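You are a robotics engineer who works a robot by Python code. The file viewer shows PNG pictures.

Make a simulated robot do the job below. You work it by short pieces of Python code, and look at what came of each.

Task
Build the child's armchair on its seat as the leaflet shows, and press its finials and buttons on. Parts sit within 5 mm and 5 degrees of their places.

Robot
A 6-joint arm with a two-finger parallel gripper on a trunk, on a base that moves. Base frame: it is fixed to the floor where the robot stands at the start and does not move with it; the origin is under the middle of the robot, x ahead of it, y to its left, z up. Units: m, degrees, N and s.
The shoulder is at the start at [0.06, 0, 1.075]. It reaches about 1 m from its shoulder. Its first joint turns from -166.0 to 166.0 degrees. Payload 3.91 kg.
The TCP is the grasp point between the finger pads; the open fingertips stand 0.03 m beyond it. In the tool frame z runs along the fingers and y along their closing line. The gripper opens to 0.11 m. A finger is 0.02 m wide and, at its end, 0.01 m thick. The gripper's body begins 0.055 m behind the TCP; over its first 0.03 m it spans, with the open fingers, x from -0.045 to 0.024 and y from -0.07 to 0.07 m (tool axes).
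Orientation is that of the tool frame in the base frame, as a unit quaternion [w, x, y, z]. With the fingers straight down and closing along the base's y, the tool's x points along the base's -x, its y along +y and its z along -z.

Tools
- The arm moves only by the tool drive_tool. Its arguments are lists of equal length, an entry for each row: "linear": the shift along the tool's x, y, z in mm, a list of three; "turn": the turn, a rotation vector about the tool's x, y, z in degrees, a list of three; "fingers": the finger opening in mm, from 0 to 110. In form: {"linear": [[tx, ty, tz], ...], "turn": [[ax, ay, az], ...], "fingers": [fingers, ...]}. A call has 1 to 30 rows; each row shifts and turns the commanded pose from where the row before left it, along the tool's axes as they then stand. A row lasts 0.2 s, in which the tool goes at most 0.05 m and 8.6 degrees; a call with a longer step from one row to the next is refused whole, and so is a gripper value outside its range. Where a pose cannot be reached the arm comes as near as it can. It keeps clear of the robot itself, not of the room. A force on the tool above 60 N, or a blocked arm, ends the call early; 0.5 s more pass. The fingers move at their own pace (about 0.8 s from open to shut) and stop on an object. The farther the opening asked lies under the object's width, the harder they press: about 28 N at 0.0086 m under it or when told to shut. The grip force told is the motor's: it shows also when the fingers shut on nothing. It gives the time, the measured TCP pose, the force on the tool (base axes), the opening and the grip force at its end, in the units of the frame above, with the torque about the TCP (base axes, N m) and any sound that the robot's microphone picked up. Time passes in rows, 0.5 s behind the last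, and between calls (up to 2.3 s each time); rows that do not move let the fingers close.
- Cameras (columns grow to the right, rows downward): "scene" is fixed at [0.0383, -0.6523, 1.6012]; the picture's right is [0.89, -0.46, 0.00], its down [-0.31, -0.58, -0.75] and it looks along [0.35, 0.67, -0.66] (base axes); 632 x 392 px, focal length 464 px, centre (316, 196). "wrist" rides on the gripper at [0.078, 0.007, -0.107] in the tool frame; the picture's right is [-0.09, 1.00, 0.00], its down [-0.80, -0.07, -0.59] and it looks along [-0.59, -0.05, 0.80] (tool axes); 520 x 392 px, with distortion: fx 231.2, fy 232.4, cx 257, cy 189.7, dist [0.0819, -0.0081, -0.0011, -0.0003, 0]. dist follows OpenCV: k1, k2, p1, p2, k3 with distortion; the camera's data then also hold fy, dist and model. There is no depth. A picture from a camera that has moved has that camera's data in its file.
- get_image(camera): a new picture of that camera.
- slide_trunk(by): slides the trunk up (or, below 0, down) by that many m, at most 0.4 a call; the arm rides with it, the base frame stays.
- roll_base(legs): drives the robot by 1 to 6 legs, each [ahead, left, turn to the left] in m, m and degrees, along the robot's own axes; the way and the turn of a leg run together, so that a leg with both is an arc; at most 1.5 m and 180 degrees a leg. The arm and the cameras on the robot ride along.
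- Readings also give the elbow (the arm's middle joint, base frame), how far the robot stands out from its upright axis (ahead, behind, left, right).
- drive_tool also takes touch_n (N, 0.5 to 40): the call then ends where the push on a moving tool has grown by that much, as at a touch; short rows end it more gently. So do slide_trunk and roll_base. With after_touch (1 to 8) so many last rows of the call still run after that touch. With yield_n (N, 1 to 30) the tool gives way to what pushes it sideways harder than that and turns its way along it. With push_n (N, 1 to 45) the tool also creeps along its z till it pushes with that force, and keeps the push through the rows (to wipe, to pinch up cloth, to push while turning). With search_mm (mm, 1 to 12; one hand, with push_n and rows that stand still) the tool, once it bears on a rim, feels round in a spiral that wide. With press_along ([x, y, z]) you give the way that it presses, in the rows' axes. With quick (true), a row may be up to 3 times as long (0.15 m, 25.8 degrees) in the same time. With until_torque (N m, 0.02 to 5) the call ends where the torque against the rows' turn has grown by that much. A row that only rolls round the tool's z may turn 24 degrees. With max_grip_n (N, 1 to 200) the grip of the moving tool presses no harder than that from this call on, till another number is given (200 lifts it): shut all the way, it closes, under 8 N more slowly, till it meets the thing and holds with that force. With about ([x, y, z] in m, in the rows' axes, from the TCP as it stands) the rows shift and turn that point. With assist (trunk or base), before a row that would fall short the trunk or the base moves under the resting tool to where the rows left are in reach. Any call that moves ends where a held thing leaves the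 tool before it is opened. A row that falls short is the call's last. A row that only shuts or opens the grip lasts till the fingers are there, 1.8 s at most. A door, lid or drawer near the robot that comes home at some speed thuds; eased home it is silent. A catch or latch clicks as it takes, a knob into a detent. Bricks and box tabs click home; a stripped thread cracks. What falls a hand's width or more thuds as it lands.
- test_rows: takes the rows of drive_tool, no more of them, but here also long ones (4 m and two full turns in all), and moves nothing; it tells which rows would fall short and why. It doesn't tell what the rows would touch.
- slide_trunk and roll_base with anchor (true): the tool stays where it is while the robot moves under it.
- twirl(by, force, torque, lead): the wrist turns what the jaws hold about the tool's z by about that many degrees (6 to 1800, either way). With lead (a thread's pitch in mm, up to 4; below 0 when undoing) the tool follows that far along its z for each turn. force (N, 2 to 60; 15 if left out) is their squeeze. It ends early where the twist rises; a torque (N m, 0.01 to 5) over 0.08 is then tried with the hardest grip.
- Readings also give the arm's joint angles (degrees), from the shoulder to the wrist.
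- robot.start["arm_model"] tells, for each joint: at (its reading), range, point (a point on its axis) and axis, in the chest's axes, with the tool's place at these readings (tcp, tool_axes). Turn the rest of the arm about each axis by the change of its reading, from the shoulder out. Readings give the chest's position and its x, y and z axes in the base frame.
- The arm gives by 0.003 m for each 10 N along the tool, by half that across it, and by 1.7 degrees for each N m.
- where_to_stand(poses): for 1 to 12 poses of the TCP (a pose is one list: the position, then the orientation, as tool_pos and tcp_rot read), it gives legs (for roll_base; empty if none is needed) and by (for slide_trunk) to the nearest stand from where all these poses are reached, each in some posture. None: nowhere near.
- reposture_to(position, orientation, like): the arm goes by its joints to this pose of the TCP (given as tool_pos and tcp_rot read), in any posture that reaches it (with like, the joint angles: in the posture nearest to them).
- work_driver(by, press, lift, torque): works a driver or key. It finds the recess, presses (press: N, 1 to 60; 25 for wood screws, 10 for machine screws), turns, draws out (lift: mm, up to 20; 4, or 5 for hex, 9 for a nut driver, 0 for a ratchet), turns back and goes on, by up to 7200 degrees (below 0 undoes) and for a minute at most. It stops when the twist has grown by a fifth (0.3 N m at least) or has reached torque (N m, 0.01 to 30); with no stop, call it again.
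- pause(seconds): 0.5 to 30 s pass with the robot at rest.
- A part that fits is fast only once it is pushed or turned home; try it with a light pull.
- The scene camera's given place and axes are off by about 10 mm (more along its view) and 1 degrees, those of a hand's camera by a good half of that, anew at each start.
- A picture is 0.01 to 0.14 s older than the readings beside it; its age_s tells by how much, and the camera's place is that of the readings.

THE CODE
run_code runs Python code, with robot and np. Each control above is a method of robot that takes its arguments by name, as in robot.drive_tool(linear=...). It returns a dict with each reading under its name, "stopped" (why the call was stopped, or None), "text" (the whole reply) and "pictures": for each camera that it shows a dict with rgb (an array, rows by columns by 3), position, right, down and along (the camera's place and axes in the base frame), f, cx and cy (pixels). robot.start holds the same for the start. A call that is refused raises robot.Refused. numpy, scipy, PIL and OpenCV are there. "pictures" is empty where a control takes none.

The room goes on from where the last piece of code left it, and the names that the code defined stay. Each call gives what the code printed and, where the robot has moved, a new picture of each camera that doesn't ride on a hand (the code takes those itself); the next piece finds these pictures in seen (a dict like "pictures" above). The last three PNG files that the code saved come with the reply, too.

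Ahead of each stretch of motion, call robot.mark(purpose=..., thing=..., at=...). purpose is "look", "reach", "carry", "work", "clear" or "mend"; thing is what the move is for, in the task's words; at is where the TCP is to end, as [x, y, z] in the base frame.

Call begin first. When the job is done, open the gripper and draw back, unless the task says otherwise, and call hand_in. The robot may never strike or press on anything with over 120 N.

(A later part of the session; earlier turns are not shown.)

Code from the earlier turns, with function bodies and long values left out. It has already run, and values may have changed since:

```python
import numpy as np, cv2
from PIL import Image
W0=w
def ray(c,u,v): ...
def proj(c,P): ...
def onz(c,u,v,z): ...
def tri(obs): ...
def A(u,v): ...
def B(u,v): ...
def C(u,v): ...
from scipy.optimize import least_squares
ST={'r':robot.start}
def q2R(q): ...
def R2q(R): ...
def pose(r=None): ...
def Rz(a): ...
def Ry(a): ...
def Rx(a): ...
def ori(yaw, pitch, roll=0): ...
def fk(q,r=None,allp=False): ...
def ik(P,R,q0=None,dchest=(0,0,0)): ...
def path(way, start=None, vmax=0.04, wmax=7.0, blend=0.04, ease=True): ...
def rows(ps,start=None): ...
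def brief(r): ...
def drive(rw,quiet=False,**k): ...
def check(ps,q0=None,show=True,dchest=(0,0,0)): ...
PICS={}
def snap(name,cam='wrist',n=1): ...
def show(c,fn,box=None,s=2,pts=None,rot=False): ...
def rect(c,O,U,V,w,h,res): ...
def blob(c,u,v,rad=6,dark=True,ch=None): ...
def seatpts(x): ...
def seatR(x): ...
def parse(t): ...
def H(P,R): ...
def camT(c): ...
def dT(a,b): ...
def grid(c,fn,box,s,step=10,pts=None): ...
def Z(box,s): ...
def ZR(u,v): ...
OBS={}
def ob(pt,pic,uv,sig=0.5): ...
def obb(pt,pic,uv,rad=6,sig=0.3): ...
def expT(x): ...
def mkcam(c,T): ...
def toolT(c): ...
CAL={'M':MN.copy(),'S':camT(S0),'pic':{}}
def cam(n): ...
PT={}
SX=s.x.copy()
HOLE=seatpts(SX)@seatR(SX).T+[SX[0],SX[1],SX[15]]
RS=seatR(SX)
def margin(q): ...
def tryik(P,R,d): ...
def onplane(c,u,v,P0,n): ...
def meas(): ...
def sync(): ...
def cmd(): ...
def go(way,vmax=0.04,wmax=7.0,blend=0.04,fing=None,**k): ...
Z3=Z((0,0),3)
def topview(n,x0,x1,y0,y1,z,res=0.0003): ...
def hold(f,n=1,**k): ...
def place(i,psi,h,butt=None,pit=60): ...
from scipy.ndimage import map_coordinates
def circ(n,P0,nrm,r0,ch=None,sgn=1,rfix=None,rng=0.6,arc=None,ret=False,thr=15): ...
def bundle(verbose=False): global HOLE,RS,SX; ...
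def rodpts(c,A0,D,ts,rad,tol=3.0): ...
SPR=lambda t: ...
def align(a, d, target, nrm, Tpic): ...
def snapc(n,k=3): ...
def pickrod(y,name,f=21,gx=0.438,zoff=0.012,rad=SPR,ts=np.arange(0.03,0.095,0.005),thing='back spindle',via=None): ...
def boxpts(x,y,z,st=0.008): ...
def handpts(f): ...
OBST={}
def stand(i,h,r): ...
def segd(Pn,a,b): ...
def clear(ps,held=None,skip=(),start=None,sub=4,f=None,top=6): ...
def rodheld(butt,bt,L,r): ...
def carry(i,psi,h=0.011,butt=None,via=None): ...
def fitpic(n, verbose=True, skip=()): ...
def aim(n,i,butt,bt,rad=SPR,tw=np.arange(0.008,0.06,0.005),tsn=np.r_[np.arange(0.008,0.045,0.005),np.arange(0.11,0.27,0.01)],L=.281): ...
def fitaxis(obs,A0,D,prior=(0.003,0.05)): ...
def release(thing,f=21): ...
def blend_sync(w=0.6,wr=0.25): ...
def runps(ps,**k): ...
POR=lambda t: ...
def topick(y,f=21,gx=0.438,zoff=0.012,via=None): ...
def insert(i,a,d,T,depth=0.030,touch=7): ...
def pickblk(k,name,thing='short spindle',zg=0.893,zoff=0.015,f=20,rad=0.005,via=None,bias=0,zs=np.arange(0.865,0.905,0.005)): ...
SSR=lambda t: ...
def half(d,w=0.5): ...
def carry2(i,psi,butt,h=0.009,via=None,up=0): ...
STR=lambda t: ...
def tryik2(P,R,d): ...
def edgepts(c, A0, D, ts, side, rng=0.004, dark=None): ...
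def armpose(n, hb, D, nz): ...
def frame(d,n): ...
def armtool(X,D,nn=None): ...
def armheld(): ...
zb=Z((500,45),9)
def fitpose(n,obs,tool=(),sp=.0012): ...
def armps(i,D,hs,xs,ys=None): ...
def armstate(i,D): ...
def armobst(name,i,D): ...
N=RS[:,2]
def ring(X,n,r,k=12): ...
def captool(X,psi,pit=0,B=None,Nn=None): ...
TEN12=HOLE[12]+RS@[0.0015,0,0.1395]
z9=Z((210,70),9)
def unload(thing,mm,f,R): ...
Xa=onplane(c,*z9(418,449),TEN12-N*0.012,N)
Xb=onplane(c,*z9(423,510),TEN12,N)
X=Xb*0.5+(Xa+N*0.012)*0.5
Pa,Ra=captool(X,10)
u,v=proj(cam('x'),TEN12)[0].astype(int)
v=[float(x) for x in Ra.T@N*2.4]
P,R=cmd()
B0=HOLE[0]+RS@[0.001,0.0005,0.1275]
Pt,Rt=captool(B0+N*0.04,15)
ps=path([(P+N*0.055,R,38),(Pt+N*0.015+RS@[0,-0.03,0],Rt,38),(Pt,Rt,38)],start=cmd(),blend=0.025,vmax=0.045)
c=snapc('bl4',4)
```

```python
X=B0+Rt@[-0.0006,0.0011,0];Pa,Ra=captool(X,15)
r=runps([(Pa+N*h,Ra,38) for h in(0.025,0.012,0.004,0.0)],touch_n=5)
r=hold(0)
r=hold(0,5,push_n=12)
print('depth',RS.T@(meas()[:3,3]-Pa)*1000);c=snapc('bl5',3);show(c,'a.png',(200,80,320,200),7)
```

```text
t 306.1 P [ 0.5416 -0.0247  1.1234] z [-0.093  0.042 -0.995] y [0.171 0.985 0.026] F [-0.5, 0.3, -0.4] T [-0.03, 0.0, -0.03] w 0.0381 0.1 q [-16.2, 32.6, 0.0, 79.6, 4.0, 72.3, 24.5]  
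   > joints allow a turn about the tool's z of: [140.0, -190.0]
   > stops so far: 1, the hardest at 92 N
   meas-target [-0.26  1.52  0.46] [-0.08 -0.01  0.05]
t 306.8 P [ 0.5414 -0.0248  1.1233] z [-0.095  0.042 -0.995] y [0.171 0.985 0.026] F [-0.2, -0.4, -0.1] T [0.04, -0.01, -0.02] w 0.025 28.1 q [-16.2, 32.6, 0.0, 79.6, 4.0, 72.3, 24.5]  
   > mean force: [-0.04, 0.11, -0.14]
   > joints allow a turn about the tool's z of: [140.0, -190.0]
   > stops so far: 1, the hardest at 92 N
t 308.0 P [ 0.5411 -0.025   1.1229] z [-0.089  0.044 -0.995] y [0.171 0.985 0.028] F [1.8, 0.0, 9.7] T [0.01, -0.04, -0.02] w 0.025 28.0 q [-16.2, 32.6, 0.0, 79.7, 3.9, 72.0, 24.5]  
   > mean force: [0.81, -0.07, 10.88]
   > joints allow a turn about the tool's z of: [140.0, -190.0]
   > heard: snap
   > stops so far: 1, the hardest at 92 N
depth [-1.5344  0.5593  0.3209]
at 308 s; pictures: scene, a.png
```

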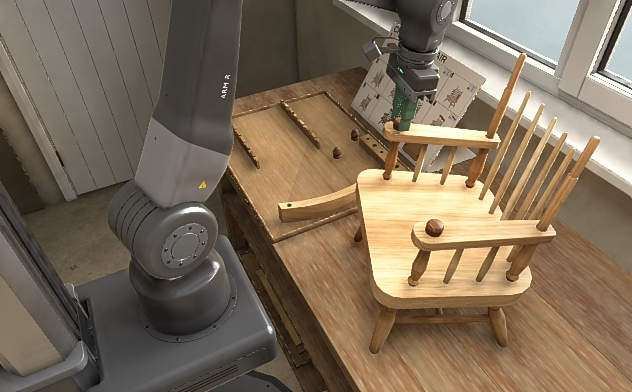

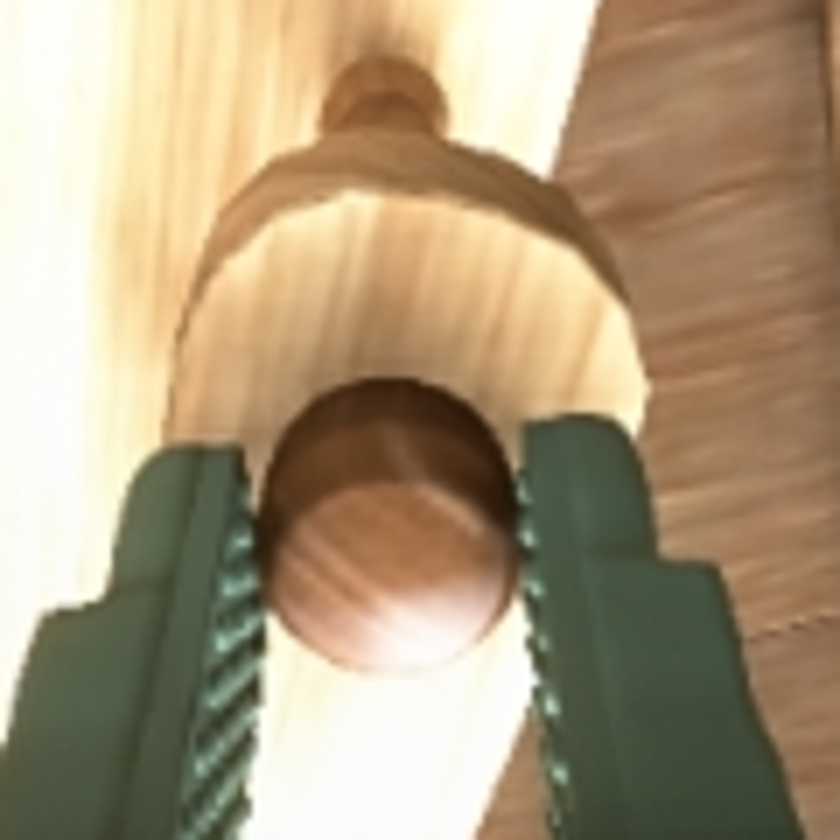

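```python
robot.mark(purpose='clear',thing='button',at=(Pa+N*0.05).tolist())
v=[float(x) for x in Ra.T@N*1.7]
r=drive(dict(linear=[v,v],turn=[[0,0,0]]*2,fingers=[0,0]))
r=hold(38);ST['cmd']=H(meas()[:3,3],Ra);blend_sync(0.5,0.4)
snap('sE','scene',n=10)
def shift(n0,n1,uv,rad=6):
    g0=cv2.cvtColor(PICS[n0]['rgb'],cv2.COLOR_RGB2LAB).astype(np.float32)[...,1:];g1=cv2.cvtColor(PICS[n1]['rgb'],cv2.COLOR_RGB2LAB).astype(np.float32)[...,1:]
    ys,xs=np.mgrid[-rad:rad+1,-rad:rad+1];sm=lambda g,u,v:np.stack([map_coordinates(g[...,k],[ys+v,xs+u],order=1) for k in range(2)])
    t=sm(g0,*uv);best=min(((np.sum((sm(g1,uv[0]+a,uv[1]+b)-t)**2),a,b) for a in np.arange(-6,6,.2) for b in np.arange(-4,4,.2)));return np.array(best[1:])
TOPS={}
for k,i in[('sh3',3),('t4',4),('t5',5),('t6',6),('t7',7),('t8',8),('t9',9),('sh9',9)]:
    uv=np.array(OBS[k]['sC'][:2]);dd=shift('sC','sE',uv);cs=cam('sE')
    X=PT[k]+onplane(cs,*(uv+dd),PT[k],N)-onplane(cs,*uv,PT[k],N);TOPS[k]=X;print(k,dd.round(1),(RS.T@(X-HOLE[i])*1000).round(1))
uv=np.array(zb(218,82));print('t3',shift('sC','sE',uv),(RS.T@(onplane(cs,*uv,HOLE[3]+N*.298,N)-HOLE[3])*1000).round(1))
show(cam('sE'),'b.png',(500,45,610,190),7,pts=list(TOPS.values()))
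print([onz(cam('ta1'),*Z3(*q),0.777) for q in[(440,360),(530,535)]])
for h in(0.342,0.35,0.36): print(h,tryik2(HOLE[6]+N*h+RS[:,0]*.006,RS@ori(90,0),(0,0,0)),tryik2(HOLE[6]+N*h+RS[:,0]*.006,RS@ori(90,5),(0,0,0)))
```

```text
t 308.7 P [ 0.5411 -0.0261  1.1213] z [-0.093  0.04  -0.995] y [0.171 0.985 0.024] F [-0.3, -0.8, 4.6] T [0.0, -0.02, 0.0] w 0.025 28.3 q [-16.3, 32.5, 0.0, 79.7, 3.9, 72.1, 24.6]  
   > joints allow a turn about the tool's z of: [140.0, -190.0]
   > stops so far: 1, the hardest at 92 N
t 309.8 P [ 0.541  -0.0261  1.1218] z [-0.095  0.04  -0.995] y [0.171 0.985 0.024] F [0.4, 1.1, 0.0] T [0.01, -0.01, 0.01] w 0.0381 0.0 q [-16.2, 32.5, 0.0, 79.6, 3.9, 72.4, 24.6]  
   > mean force: [0.27, 0.07, -0.44]
   > joints allow a turn about the tool's z of: [140.0, -190.0]
   > stops so far: 1, the hardest at 92 N
sh3 [ 0.  -0.6] [  4.8   2.  232.3]
t4 [0. 0.] [  4.7  -0.2 251.5]
t5 [0. 0.] [  4.8  -0.1 251.8]
t6 [ 0.2 -0.2] [  5.    0.6 251.8]
t7 [0. 0.] [  5.    0.4 251.4]
t8 [ 0.  -0.2] [  5.3   0.3 251.2]
t9 [-1.4  0.6] [  8.    1.5 297.9]
sh9 [-1.   0.6] [  5.2  -0.6 232.7]
t3 [-0.4 -0.4] [  6.7   5.4 298. ]
[array([0.565 , 0.0914, 0.777 ]), array([0.6632, 0.0955, 0.777 ])]
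0.342 (array([  7.,  50.,  25.,   2., 111., -72.]), 0.0) (array([  9.,  49.,  26.,   7., 109., -72.]), 0.0)
0.35 (array([  7.,  50.,  23.,   2., 112., -72.]), 0.0) (array([  9.,  49.,  24.,   7., 111., -71.]), 0.0)
0.36 (array([  7.,  51.,  20.,   2., 114., -72.]), 0.0) (array([  9.,  50.,  21.,   7., 113., -71.]), 0.0)
at 310 s; pictures: scene, b.png
```

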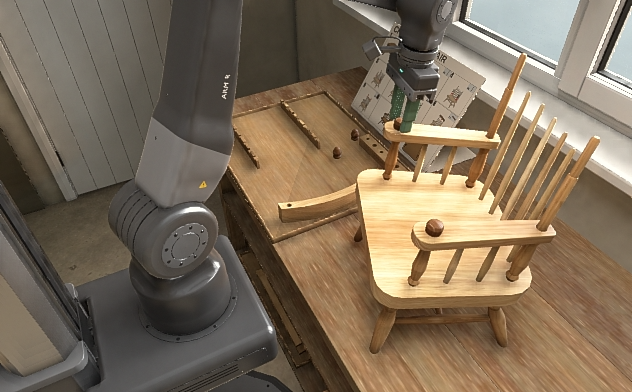

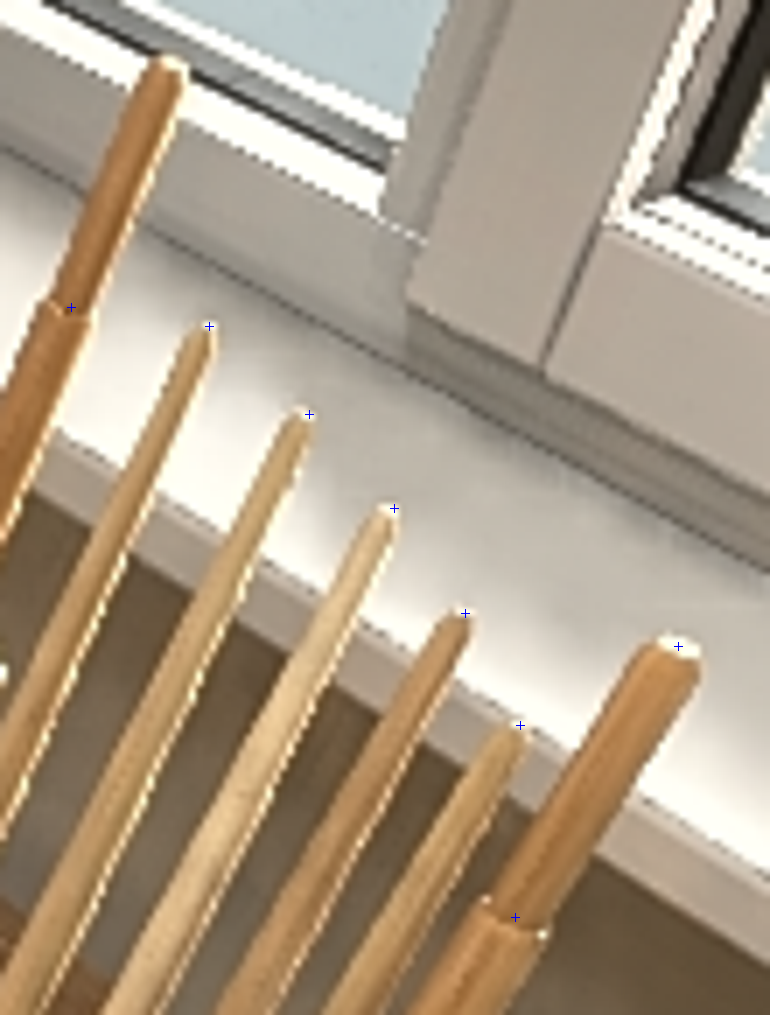

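```python
cs=cam('S0')
out=np.array([onplane(cs,*C(*q),HOLE[0],N) for q in[(102,180),(110,150),(135,125),(175,114),(260,115),(400,126),(600,143)]]);print(out,(out-[SX[0],SX[1],SX[15]])@RS)
print('leg',onz(cs,*C(105,540),0.757))
OBST.pop('crest',None)
OBST['butL']=(HOLE[0]+N*.13,HOLE[0]+N*.135,.014);OBST['butR']=(HOLE[12]+N*.13,HOLE[12]+N*.135,.014)
OBST['legFL']=(np.array([0.49,0.02,0.757]),np.array([0.51,-0.04,0.92]),.018)
RC=ori(-0.7,0);Pg=np.array([0.488,0.1227,0.809]);P,R=cmd()
way=[(P+N*0.055,R,38),(np.array([0.50,0.135,1.14]),ori(-4,-2),34),(Pg+[0,0.012,0.2],RC,34),(Pg+[0,0.002,0.13],RC,34)]
ps=path(way,start=cmd(),blend=0.03,vmax=0.04);res=clear(ps[1:],start=ps[0][:2]);print(check(ps,show=False)[:,2:6].round().T)
clear([(Pg,RC,34)],start=(Pg+[0,0,.13],RC),sub=13)
```

```text
[[ 0.4618 -0.0017  0.9652]
 [ 0.4733  0.0117  0.9647]
 [ 0.4895  0.0208  0.9636]
 [ 0.5067  0.021   0.962 ]
 [ 0.5361  0.0091  0.9587]
 [ 0.5815 -0.0154  0.9533]
 [ 0.6464 -0.0511  0.9456]] [[-0.2448  0.1304  0.    ]
 [-0.24    0.1475  0.    ]
 [-0.2292  0.1625  0.    ]
 [-0.2135  0.1699  0.    ]
 [-0.1817  0.1714  0.    ]
 [-0.1299  0.1684  0.    ]
 [-0.0556  0.1632  0.    ]]
leg [0.4811 0.0111 0.757 ]
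clear: finger-butL 15@0, finger-h0 17@0, body-seat 30@10, finger-armL0 33@0, finger-armL1 34@0, finger-seat 49@10
[[78. 76. 76. 77. 78. 78. 81. 84. 87. 89. 91. 91.]
 [ 4.  4.  3.  3.  2.  2.  1.  1.  0. -0. -0. -0.]
 [75. 79. 78. 76. 74. 72. 68. 61. 55. 49. 44. 41.]
 [25. 26. 29. 32. 35. 38. 39. 39. 39. 38. 38. 37.]]
clear: body-seat 6@0, finger-tray 19@0, wrist-seat 19@0, finger-seat 46@0, wrist-armL1 47@0, body-legFL 50@0
at 310 s; pictures: none, as the robot has not moved
```

```python
robot.mark(purpose='reach',thing='crest rail',at=Pg.tolist())
r=runps(ps);blend_sync();c=snapc('cr0',4)
CH1=np.array([0.3635,0.147,0.815]);CH2=np.array([0.6125,0.144,0.815])
show(c,'a.png',(100,0,420,240),4,pts=[CH1,CH2,[0.488,0.1227,0.815]])
a_=topview('cr0',0.38,0.66,0.07,0.19,0.815,0.00025);Image.fromarray(a_).save('b.png')
```

```text
t 312.7 P [0.4896 0.126  0.9387] z [-0.    -0.002 -1.   ] y [ 0.014  1.    -0.002] F [0.3, 0.1, 0.3] T [0.01, 0.02, -0.02] w 0.0351 0.1 q [-36.6, 48.0, 0.0, 90.9, 0.0, 41.1, 37.3]  
   > joints allow a turn about the tool's z of: [130.0, -210.0]
   > stops so far: 1, the hardest at 92 N
   meas-target [ 1.19  1.41 -0.38] [-0.06  0.06 -0.09]
at 313 s; pictures: scene, a.png, b.png
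```

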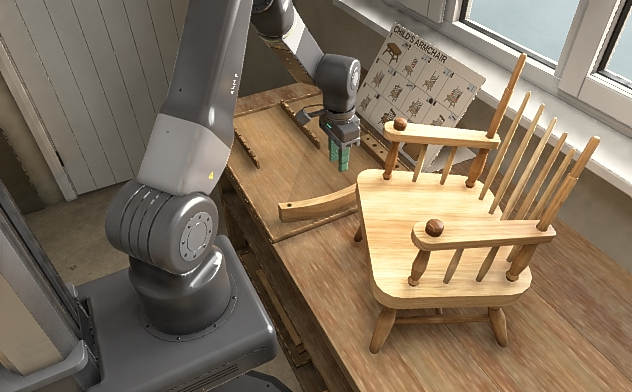

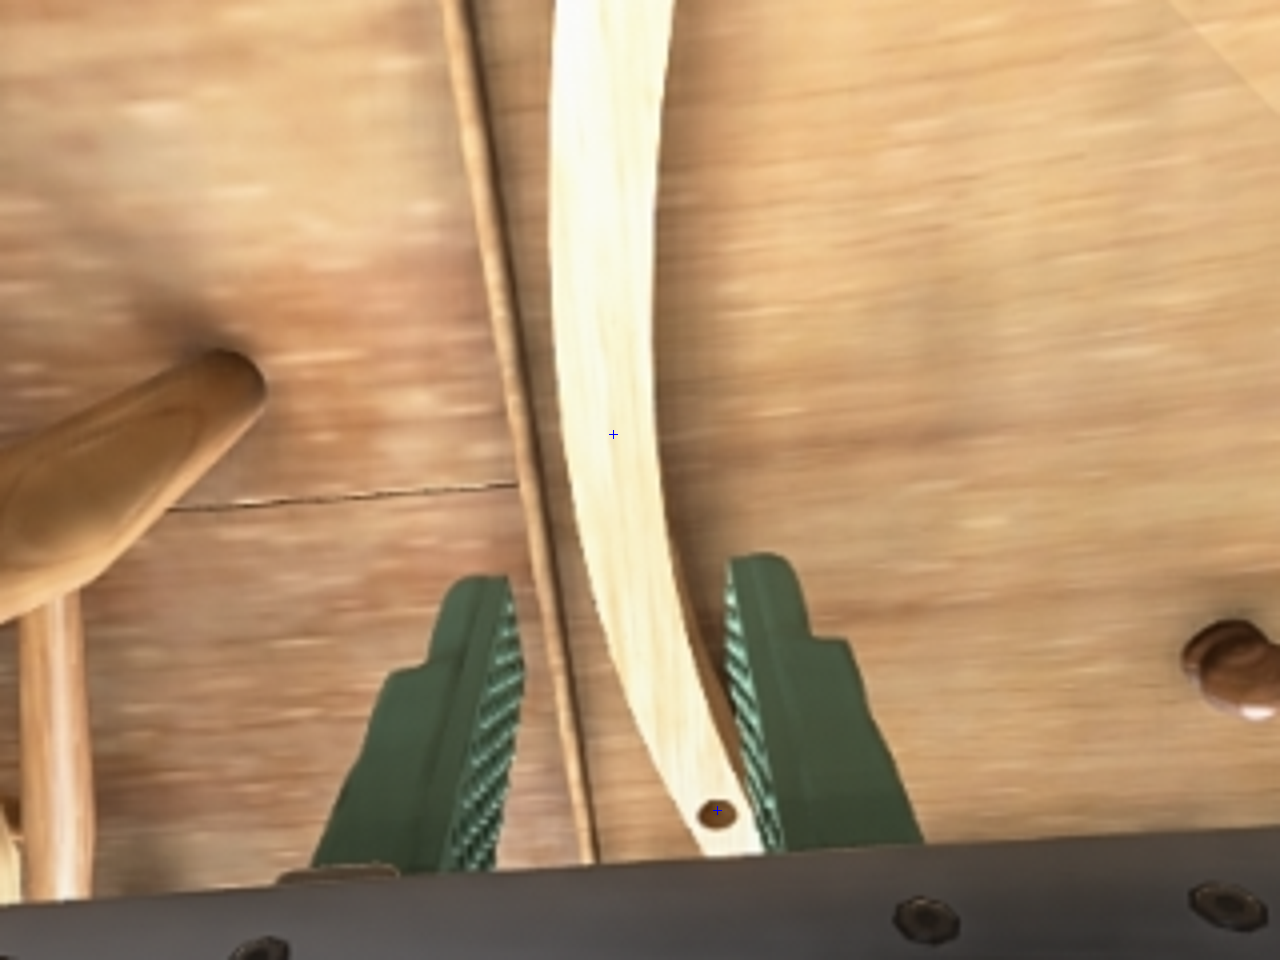

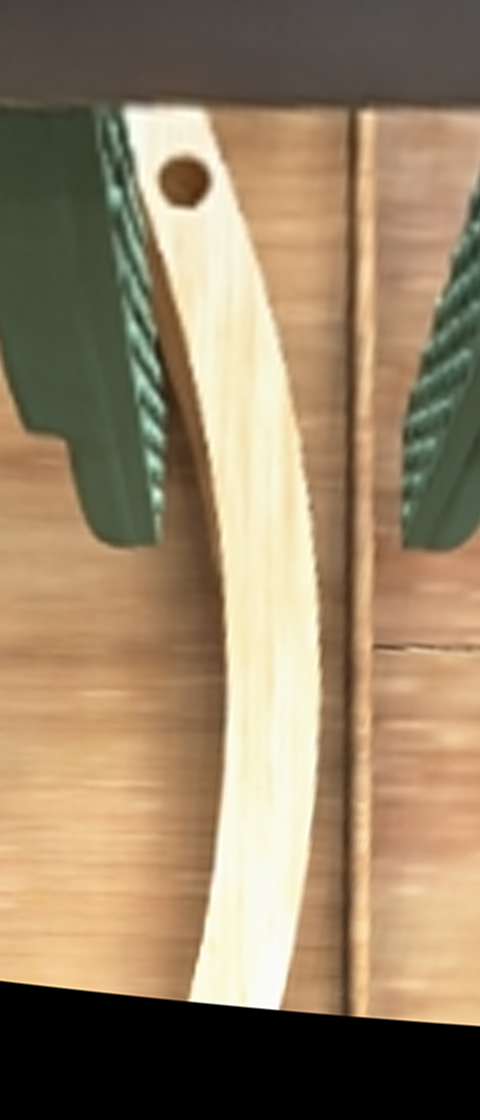

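```python
WP=SX[6];SAG=SX[8]
def crestfit(n,Cm,F,hole=True,ss=np.arange(-0.072,0.11,0.006),free_t=True):
    # Cm: middle of the chord on the top face; F: columns along (to the far hole), toward the hollow side, up
    c=cam(n);Pts=[]
    for s_ in ss:
        y0=-SAG*(1-(s_/WP)**2);sl=2*SAG*s_/WP**2;nn=np.array([-sl,1,0])/np.hypot(sl,1)
        for sg in(1,-1):
            A0=Cm+F@(np.array([s_,y0,0])+sg*0.0114*nn);o=edgepts(c,A0,F[:,0],[0],F@nn,rng=0.003)
            if len(o) and o[0,2]>12: Pts.append((*(F.T@(A0+F@nn*o[0,1]-Cm))[:2],sg))
    Pts=np.array(Pts);hh=None
    if hole: o=circ(c,Cm+F[:,0]*WP,F[:,2],0.0065);hh=(F.T@(o[0]-Cm))[:2];print('  hole',hh,o[1:])
    def f(x):
        Rm=Rz(np.degrees(x[2]))[:2,:2];L=(Pts[:,:2]-x[:2])@Rm;sl=2*SAG*L[:,0]/WP**2
        e=(L[:,1]+SAG*(1-(L[:,0]/WP)**2))/np.hypot(sl,1)-Pts[:,2]*x[3]
        return np.r_[e/0.0002,((hh-x[:2])@Rm-[WP,0])/0.0002 if hole else [x[0]/0.0002]]
    s=least_squares(f,[0,0,0,0.0114],loss='cauchy',x_scale=.001);print('  crest',(s.x[:2]*1000).round(2),np.degrees(s.x[2]).round(2),'half thick',round(s.x[3]*1000,2),'res',np.median(abs(s.fun)).round(2),len(Pts))
    return Cm+F[:,:2]@s.x[:2],F@Rz(np.degrees(s.x[2]))
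CM,CF=crestfit('cr0',np.array([0.489,0.1448,0.815]),Rz(-0.7));print(CM,CF[:,0],CM-CF[:,0]*WP)
print('rim',onz(c,*Z((100,0),4)(527,430),0.777))
RC=ori(np.degrees(np.arctan2(CF[1,0],CF[0,0])),0);Pg=CM-CF[:,1]*SAG;Pg[2]=0.8095
r=runps([(Pg+[0,0,h],RC,34) for h in(0.115,0.088,0.062,0.048)]);assert not r['stopped']
blend_sync();c=snapc('cr1',3);CM1,CF1=crestfit('cr1',CM,CF,hole=False,ss=np.arange(-0.07,0.0,0.005));print(CM1,CF1[:,0])
```

```text
hole [0.1256 0.0007] (np.float64(0.006412644615227475), 60, np.float64(0.14726602947577735))
  crest [ 0.65 -0.19] 0.48 half thick 11.47 res 0.59 62
[0.4896 0.1446 0.815 ] [ 1.     -0.0039  0.    ] [0.3647 0.1451 0.815 ]
rim [0.4966 0.0963 0.777 ]
t 313.8 P [0.4908 0.1199 0.8558] z [ 0.002  0.006 -1.   ] y [0.006 1.    0.006] F [0.7, 0.9, 1.4] T [0.0, 0.01, 0.0] w 0.0351 0.0 q [-35.9, 57.8, 0.0, 90.6, 0.4, 31.3, 35.7]  
   > joints allow a turn about the tool's z of: [130.0, -210.0]
   > stops so far: 1, the hardest at 92 N
   meas-target [ 1.2  -1.08 -1.64] [ 0.33 -0.04 -0.03]
  crest [0.   0.69] 0.11 half thick 11.48 res 0.46 30
[0.4896 0.1453 0.815 ] [ 1.    -0.002  0.   ]
at 314 s; pictures: scene
```

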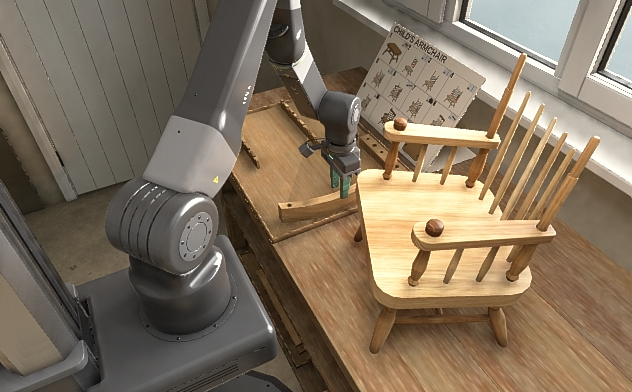

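```python
Pg=CM1-CF1[:,1]*SAG;Pg[2]=0.8095
r=runps([(Pg+[0,0,h],RC,33) for h in(0.034,0.02,0.008,0.0)],touch_n=5)
r=hold(0);blend_sync();c=snapc('cr2',4)
CM2,CF2=crestfit('cr2',CM1,CF1,hole=False,ss=np.arange(-0.075,0.02,0.004))
P,R=cmd();CMt=R.T@(CM2-P);CFt=R.T@CF2;print(CMt,CFt)
show(c,'a.png',(100,0,420,240),3,pts=[CM2+CF2@[s_,-SAG*(1-(s_/WP)**2),0] for s_ in np.arange(-.07,.03,.01)])
```

```text
t 316.1 P [0.49   0.1226 0.8082] z [ 0.002  0.004 -1.   ] y [0.006 1.    0.004] F [-0.3, -0.2, 0.4] T [-0.02, 0.04, 0.02] w 0.0331 0.0 q [-36.3, 63.8, 0.0, 88.9, 0.4, 27.1, 36.1]  
   > joints allow a turn about the tool's z of: [130.0, -210.0]
   > stops so far: 1, the hardest at 92 N
   meas-target [ 0.31  0.13 -1.71] [ 0.22  0.01 -0.06]
t 316.9 P [0.4903 0.1223 0.8084] z [-0.002  0.002 -1.   ] y [0.006 1.    0.002] F [0.0, -1.0, -0.5] T [0.05, 0.04, -0.04] w 0.0236 28.4 q [-36.2, 63.8, 0.0, 88.8, 0.4, 27.3, 36.0]  
   > mean force: [-0.16, -0.48, 0.29]
   > joints allow a turn about the tool's z of: [130.0, -210.0]
   > stops so far: 1, the hardest at 92 N
  crest [ 0.   -0.53] -0.03 half thick 11.34 res 0.44 47
[ 0.0004  0.0224 -0.0064] [[-1.      0.0016  0.0007]
 [ 0.0016  1.      0.0007]
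 [-0.0007  0.0007 -1.    ]]
at 317 s; pictures: scene, a.png
```

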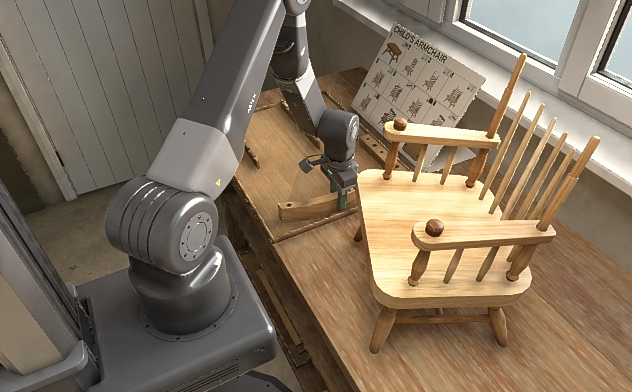

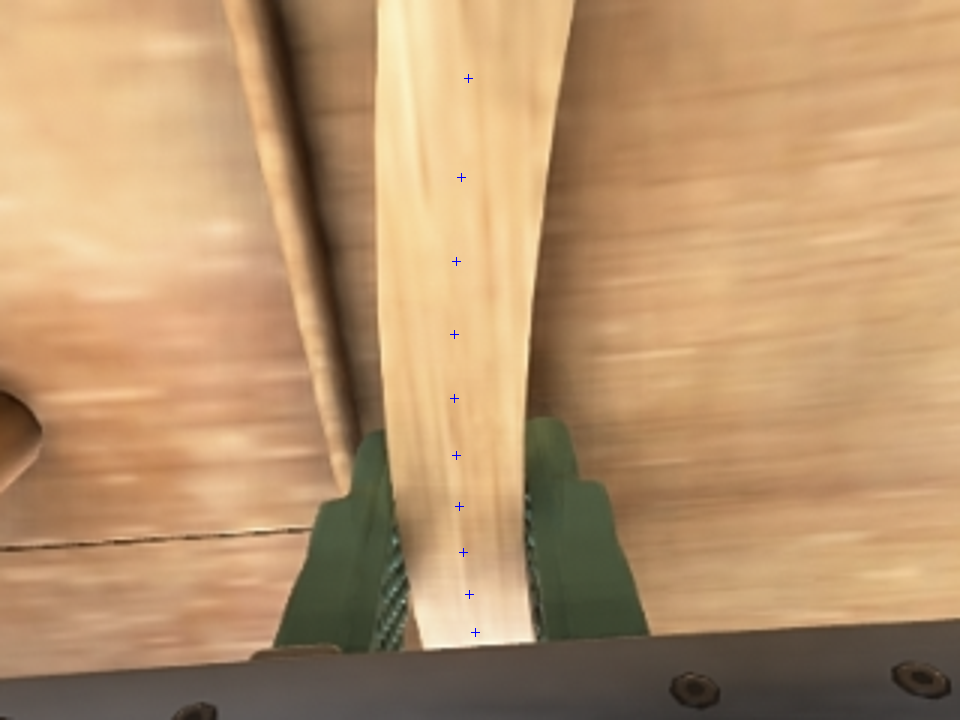

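```python
CHT=0.05
FC=RS@np.array([[0,-1,0],[1,0,0],[0,0,1.]]);PM=(HOLE[3]+HOLE[9])/2
def cresttool(x,y,hu,yaw=0,tilt=0):
    F=FC@Rz(yaw)@Ry(tilt);R=F@CFt.T;return PM+RS@[x/1000,y/1000,hu/1000]+F[:,2]*CHT-R@CMt,R
def crestheld():
    pts=[CMt+CFt@[s_,-SAG*(1-(s_/WP)**2)+y,z] for s_ in np.arange(-.148,.149,.0074) for y in(-.0115,0,.0115) for z in(0,-.025,-.05)]
    return np.c_[np.array(pts),np.zeros(len(pts))]
OBST['h3']=(HOLE[3].copy(),HOLE[3]+RS@[.006,.003,.292],.006);OBST['h9']=(HOLE[9].copy(),HOLE[9]+RS@[.007,0,.292],.006)
for i in range(4,9): OBST['h%d'%i]=(HOLE[i].copy(),HOLE[i]+RS@[.005,0,.246],.006)
P,R=cmd();Pw=np.array([0.565,-0.205,1.305]);Rw=ori(8,7)
ps=path([(P+[0,0.006,0.08],R,0),(np.array([0.49,0.135,1.10]),R,0),(np.array([0.50,0.04,1.28]),ori(2,3),0),(Pw,Rw,0)],start=cmd(),blend=0.04,vmax=0.04)
res=clear(ps,crestheld(),f=24,top=8);print(check(ps,show=False)[:,2:6].round().T)
cc=mkcam(W0,H(Pw,Rw)@CAL['M']);print(proj(cc,[HOLE[3]+N*.298,HOLE[3]+N*.232,HOLE[9]+N*.298,HOLE[9]+N*.232]+[TOPS['t%d'%i] for i in range(4,9)]))
Pt,Rt=cresttool(6.5,1.5,308);ps2=path([(Pt+N*0.010-RS[:,0]*0.025,Rt,0),(Pt,Rt,0)],start=(Pw,Rw),vmax=0.025,wmax=6,blend=0.012)
clear(ps2,crestheld(),f=24,start=(Pw,Rw));print(check(ps2,q0=ik(Pw,Rw)[0],show=False)[:,2:7].round().T)
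```

```text
clear: body-seat 6@0, held-tray 10@0, wrist-seat 22@0, finger-tray 23@0, held-h3 40@18, wrist-armL1 50@1, finger-seat 51@0, body-legFL 51@0
[[ 90.  90.  91.  90.  90.  88.  86.  84.  83.  81.  79.  77.  75.  74.  73.  72.  70.  68.  65.  64.]
 [ -0.  -0.  -0.  -0.  -0.  -0.  -0.  -0.  -0.  -1.  -1.  -1.  -1.  -1.  -1.  -1.  -0.   0.   1.   1.]
 [ 29.  33.  37.  42.  47.  53.  58.  63.  68.  72.  76.  80.  84.  85.  85.  85.  85.  85.  86.  86.]
 [ 37.  37.  37.  37.  37.  38.  38.  37.  36.  33.  31.  29.  25.  20.  14.   8.   3.  -3.  -9. -12.]]
[[315.6857 231.7807]
 [309.6016 191.1098]
 [ 82.9232 152.1771]
 [116.6169 110.5814]
 [278.8831 199.009 ]
 [248.9924 192.3067]
 [219.0361 182.7621]
 [186.7132 169.096 ]
 [150.678  150.6668]]
clear: held-h3 10@11, held-h9 10@11, held-h7 56@11, held-h6 56@11, held-h4 56@11, held-h8 56@11
[[ 62.  59.  56.  53.  50.  47.  43.  39.  35.  31.  26.  23.]
 [  2.   2.   3.   3.   3.   3.   3.   3.   3.   2.   2.   2.]
 [ 87.  89.  92.  94.  96.  99. 101. 104. 107. 110. 112. 112.]
 [-15. -21. -27. -33. -39. -45. -51. -57. -63. -68. -71. -71.]
 [  0.   0.   0.   0.   0.   0.   0.   0.   0.   0.   0.   0.]]
at 317 s; pictures: none, as the robot has not moved
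```

```python
Pw=np.array([0.60,-0.208,1.305]);Rw=ori(-1,11)
cc=mkcam(W0,H(Pw,Rw)@CAL['M']);print(proj(cc,[HOLE[3]+N*.298,HOLE[3]+N*.232,HOLE[9]+N*.298,HOLE[9]+N*.232]))
ps=path([(P+[0,0.006,0.08],R,0),(np.array([0.49,0.135,1.10]),R,0),(np.array([0.51,0.04,1.285]),ori(-1,5),0),(Pw,Rw,0)],start=cmd(),blend=0.04,vmax=0.04)
res=clear(ps,crestheld(),f=24,top=8);assert res[('held','h3')][0]>0.015
robot.mark(purpose='carry',thing='crest rail',at=cresttool(4,0,233)[0].tolist())
r=runps(ps);blend_sync();c=snapc('cw1',4);snap('cw1s','scene',n=8)
P,R=cmd();CM3,CF3=crestfit('cw1',P+R@CMt,R@CFt,hole=False,ss=np.arange(-0.075,0.02,0.004));print(R.T@(CM3-P),CMt)
pts=[HOLE[i]+N*h for i in(3,9) for h in(0,.232,.298)]+[TOPS['t%d'%i] for i in range(4,9)]+list(HOLE[4:9])
show(c,'a.png',(40,0,440,230),4,pts=pts);show(cam('cw1s'),'b.png',(420,0,632,190),6,pts=[P+R@(CMt+CFt[:,0]*s_*WP) for s_ in(-1,1)])
```

```text
[[342.4852 196.8306]
 [331.9733 153.8288]
 [ 78.5417 133.5025]
 [110.4662  87.8821]]
clear: body-seat 6@0, held-tray 10@0, wrist-seat 22@0, finger-tray 23@0, held-h3 42@18, wrist-armL1 50@1, finger-seat 51@0, body-legFL 51@0
t 322.2 P [ 0.5987 -0.2068  1.3066] z [ 0.189 -0.006 -0.982] y [ 0.018  1.    -0.002] F [-0.3, -0.5, -2.0] T [-0.04, 0.01, 0.03] w 0.0236 27.7 q [3.2, 25.5, 0.0, 60.4, 0.3, 83.2, -2.3]  
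   > joints allow a turn about the tool's z of: [170.0, -170.0]
   > stops so far: 1, the hardest at 92 N
   meas-target [-1.61  1.24  1.34] [-0.17  0.15  0.01]
  crest [0.   0.23] 0.34 half thick 11.43 res 0.71 47
[ 0.0004  0.0226 -0.0064] [ 0.0004  0.0224 -0.0064]
at 322 s; pictures: scene, a.png, b.png
```

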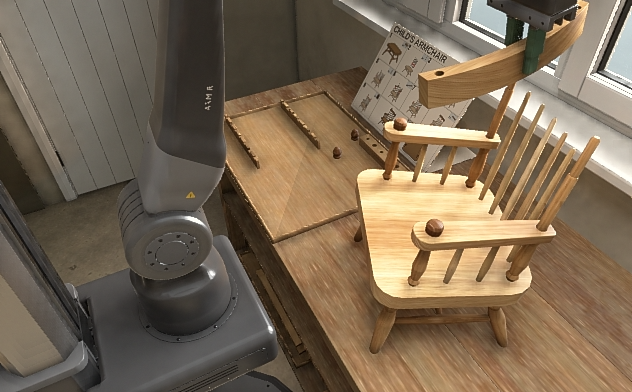

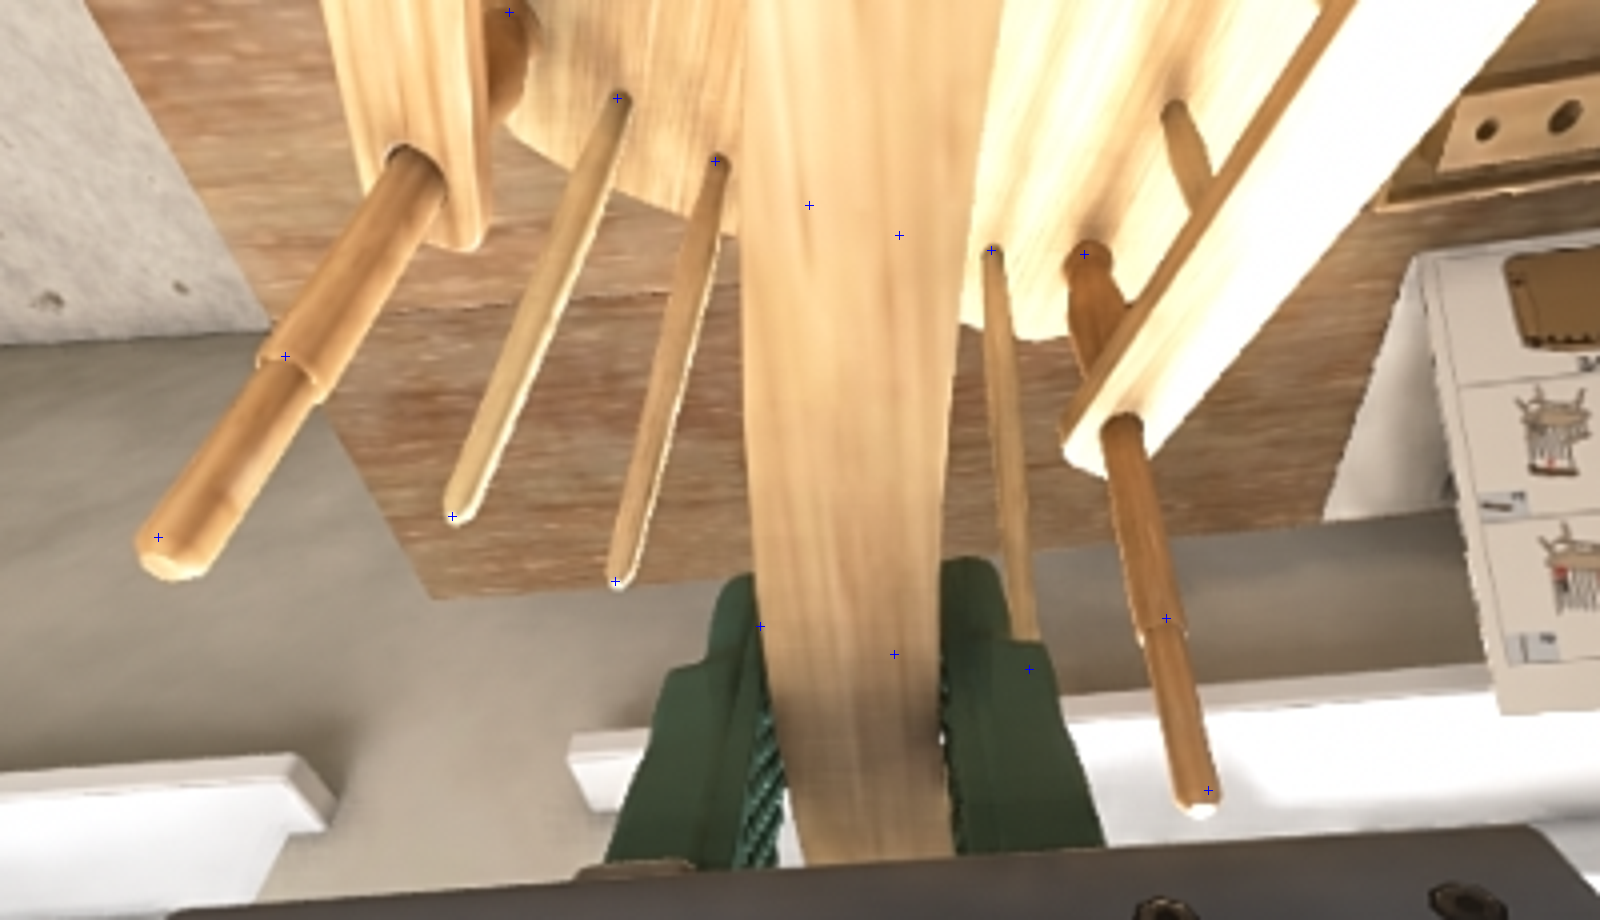

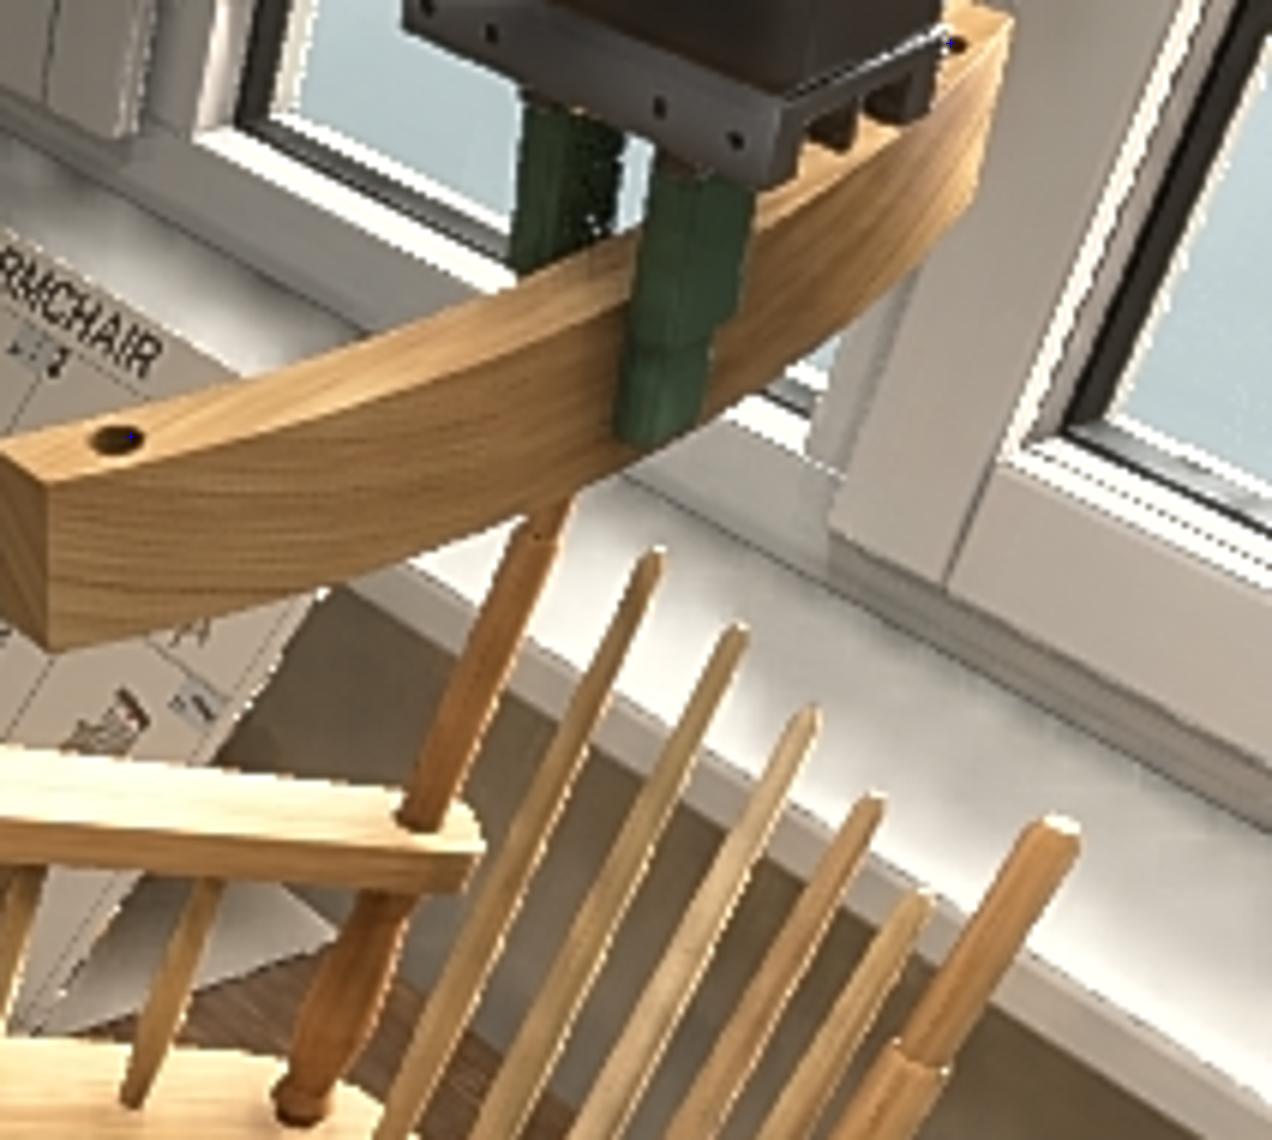

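```python
zq=Z((40,0),4);zs=Z((420,0),6);ze=Z((500,45),7)
T=fitpose('cw1',[(TOPS['t8'],zq(455,520),.6),(TOPS['t7'],zq(618,584),.6),(HOLE[8],zq(620,101),.6),(HOLE[7],zq(719,163),.6),(HOLE[4],zq(993,252),.6),(HOLE[2],zq(1174,111),.7)])
cw=cam('cw1');cs=cam('sE')
for n,i,a_,b_ in[('top9',9,(171,561),(679,646)),('top3',3,(1202,809),(170,63)),('sh9',9,(290,376),(515,918)),('sh3',3,(1163,634),(71,310))]:
    X,e=tri([(cw,*zq(*a_)),(cs,*ze(*b_))]);TOPS[n]=X;print(n,(RS.T@(X-HOLE[i])*1000).round(1),e,'wrist only',(RS.T@(onplane(cw,*zq(*a_),HOLE[i]+N*(.298 if 'top' in n else .2325),N)-HOLE[i])*1000).round(1))
P,R=T[:3,3],T[:3,:3];CM3,CF3=crestfit('cw1',P+R@CMt,R@CFt,hole=False,ss=np.arange(-0.075,0.02,0.004))
print(proj(cam('cw1s'),[CM3+CF3[:,0]*s_*WP for s_ in(-1,1)]),blob(PICS['cw1s'],*zs(118,439),rad=6),zs(953,45))
show(cam('cw1s'),'b.png',(560,0,600,25),24,pts=[CM3+CF3[:,0]*WP])
```

```text
shift [-0.78 -0.45 -0.32] [-0.06  0.04  0.  ] res [ 0.3 -0.3 -0.2 -0.  -0.3 -0.1 -0.5  0.4 -0.1  0.3  0.2 -0.5]
top9 [  6.2  -0.  298.4] [np.float64(0.8), np.float64(0.8)] wrist only [  5.4   0.2 298. ]
top3 [  3.7  -0.3 300.8] [np.float64(0.3), np.float64(0.3)] wrist only [  7.5   2.9 298. ]
sh9 [  5.   -0.6 232.3] [np.float64(0.5), np.float64(0.5)] wrist only [  4.2  -0.3 232.5]
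sh3 [  5.3   1.9 231.7] [np.float64(0.3), np.float64(0.3)] wrist only [  5.    1.3 232.5]
  crest [0.   0.23] 0.34 half thick 11.43 res 0.71 47
[[441.1724  72.9046]
 [577.1989   7.0221]] (np.float64(439.3097093864825), np.float64(73.82073265783319), np.float64(43.63238866396762)) (578.4166666666666, 7.083333333333333)
at 322 s; pictures: b.png
```

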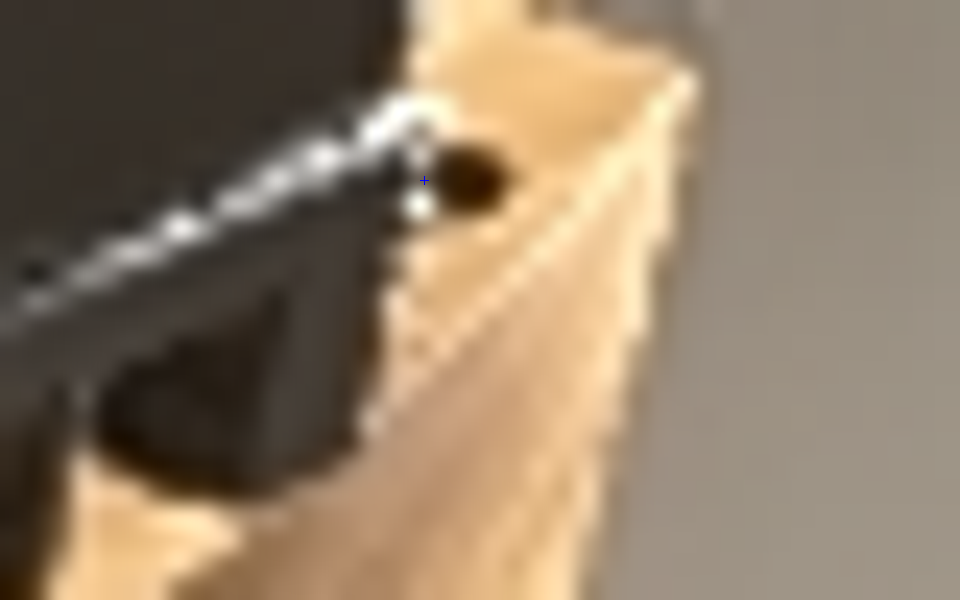

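```python
CMt=R.T@(CM3-P)+np.array([0.0006,0,0]);CFt=R.T@CF3;ST['cmd']=T.copy()
Pt,Rt=cresttool(6.3,0.9,307);ps2=path([(Pt+N*0.010-RS[:,0]*0.025,Rt,0),(Pt,Rt,0)],start=cmd(),vmax=0.022,wmax=6,blend=0.012)
res=clear(ps2,crestheld(),f=24);print(check(ps2,show=False)[:,2:7].round().T);print(robot.test_rows(**rows(ps2,start=cmd()))['text'])
assert min(v[0] for v in res.values())>0.007
r=runps(ps2);blend_sync();c=snapc('cw2',4);snap('cw2s','scene',n=8);P,R=cmd()
pts=[HOLE[i] for i in range(13)]+[TOPS['t%d'%i] for i in range(4,9)]
show(c,'a.png',(40,0,520,230),3,pts=pts);show(cam('cw2s'),'b.png',(490,0,632,190),7,pts=[P+R@(CMt+CFt[:,0]*s_*WP-CFt[:,2]*h) for s_ in(-1,1) for h in(0,.05)]+[TOPS['top9'],HOLE[3]+RS@[.0066,.002,.298]])
```

```text
clear: held-h9 9@13, held-h3 9@13, held-h6 55@13, held-h7 55@13, held-h4 55@13, held-h5 55@13
[[ 60.  57.  55.  52.  50.  47.  45.  42.  39.  36.  33.  30.  26.  23.]
 [  1.   2.   2.   3.   3.   4.   4.   4.   4.   3.   3.   2.   2.   2.]
 [ 84.  86.  88.  91.  93.  95.  98. 100. 103. 105. 108. 110. 112. 112.]
 [ -5. -11. -18. -23. -29. -35. -41. -46. -52. -58. -63. -69. -71. -71.]
 [  0.   0.   0.   0.   0.   0.   0.   0.   0.   0.   0.   0.   0.   0.]]
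every row is in reach
t 325.6 P [ 0.689  -0.2486  1.2863] z [-0.089  0.052 -0.995] y [-0.896  0.432  0.103] F [-0.6, 0.5, -2.7] T [-0.05, -0.03, 0.02] w 0.0236 28.5 q [7.1, 50.0, 0.0, 23.2, 2.4, 112.1, -70.8]  
   > joints allow a turn about the tool's z of: [240.0, -100.0]
   > stops so far: 1, the hardest at 92 N
   meas-target [-0.09  0.25  0.81] [ 0.4  -0.28 -0.42]
at 326 s; pictures: scene, a.png, b.png
```

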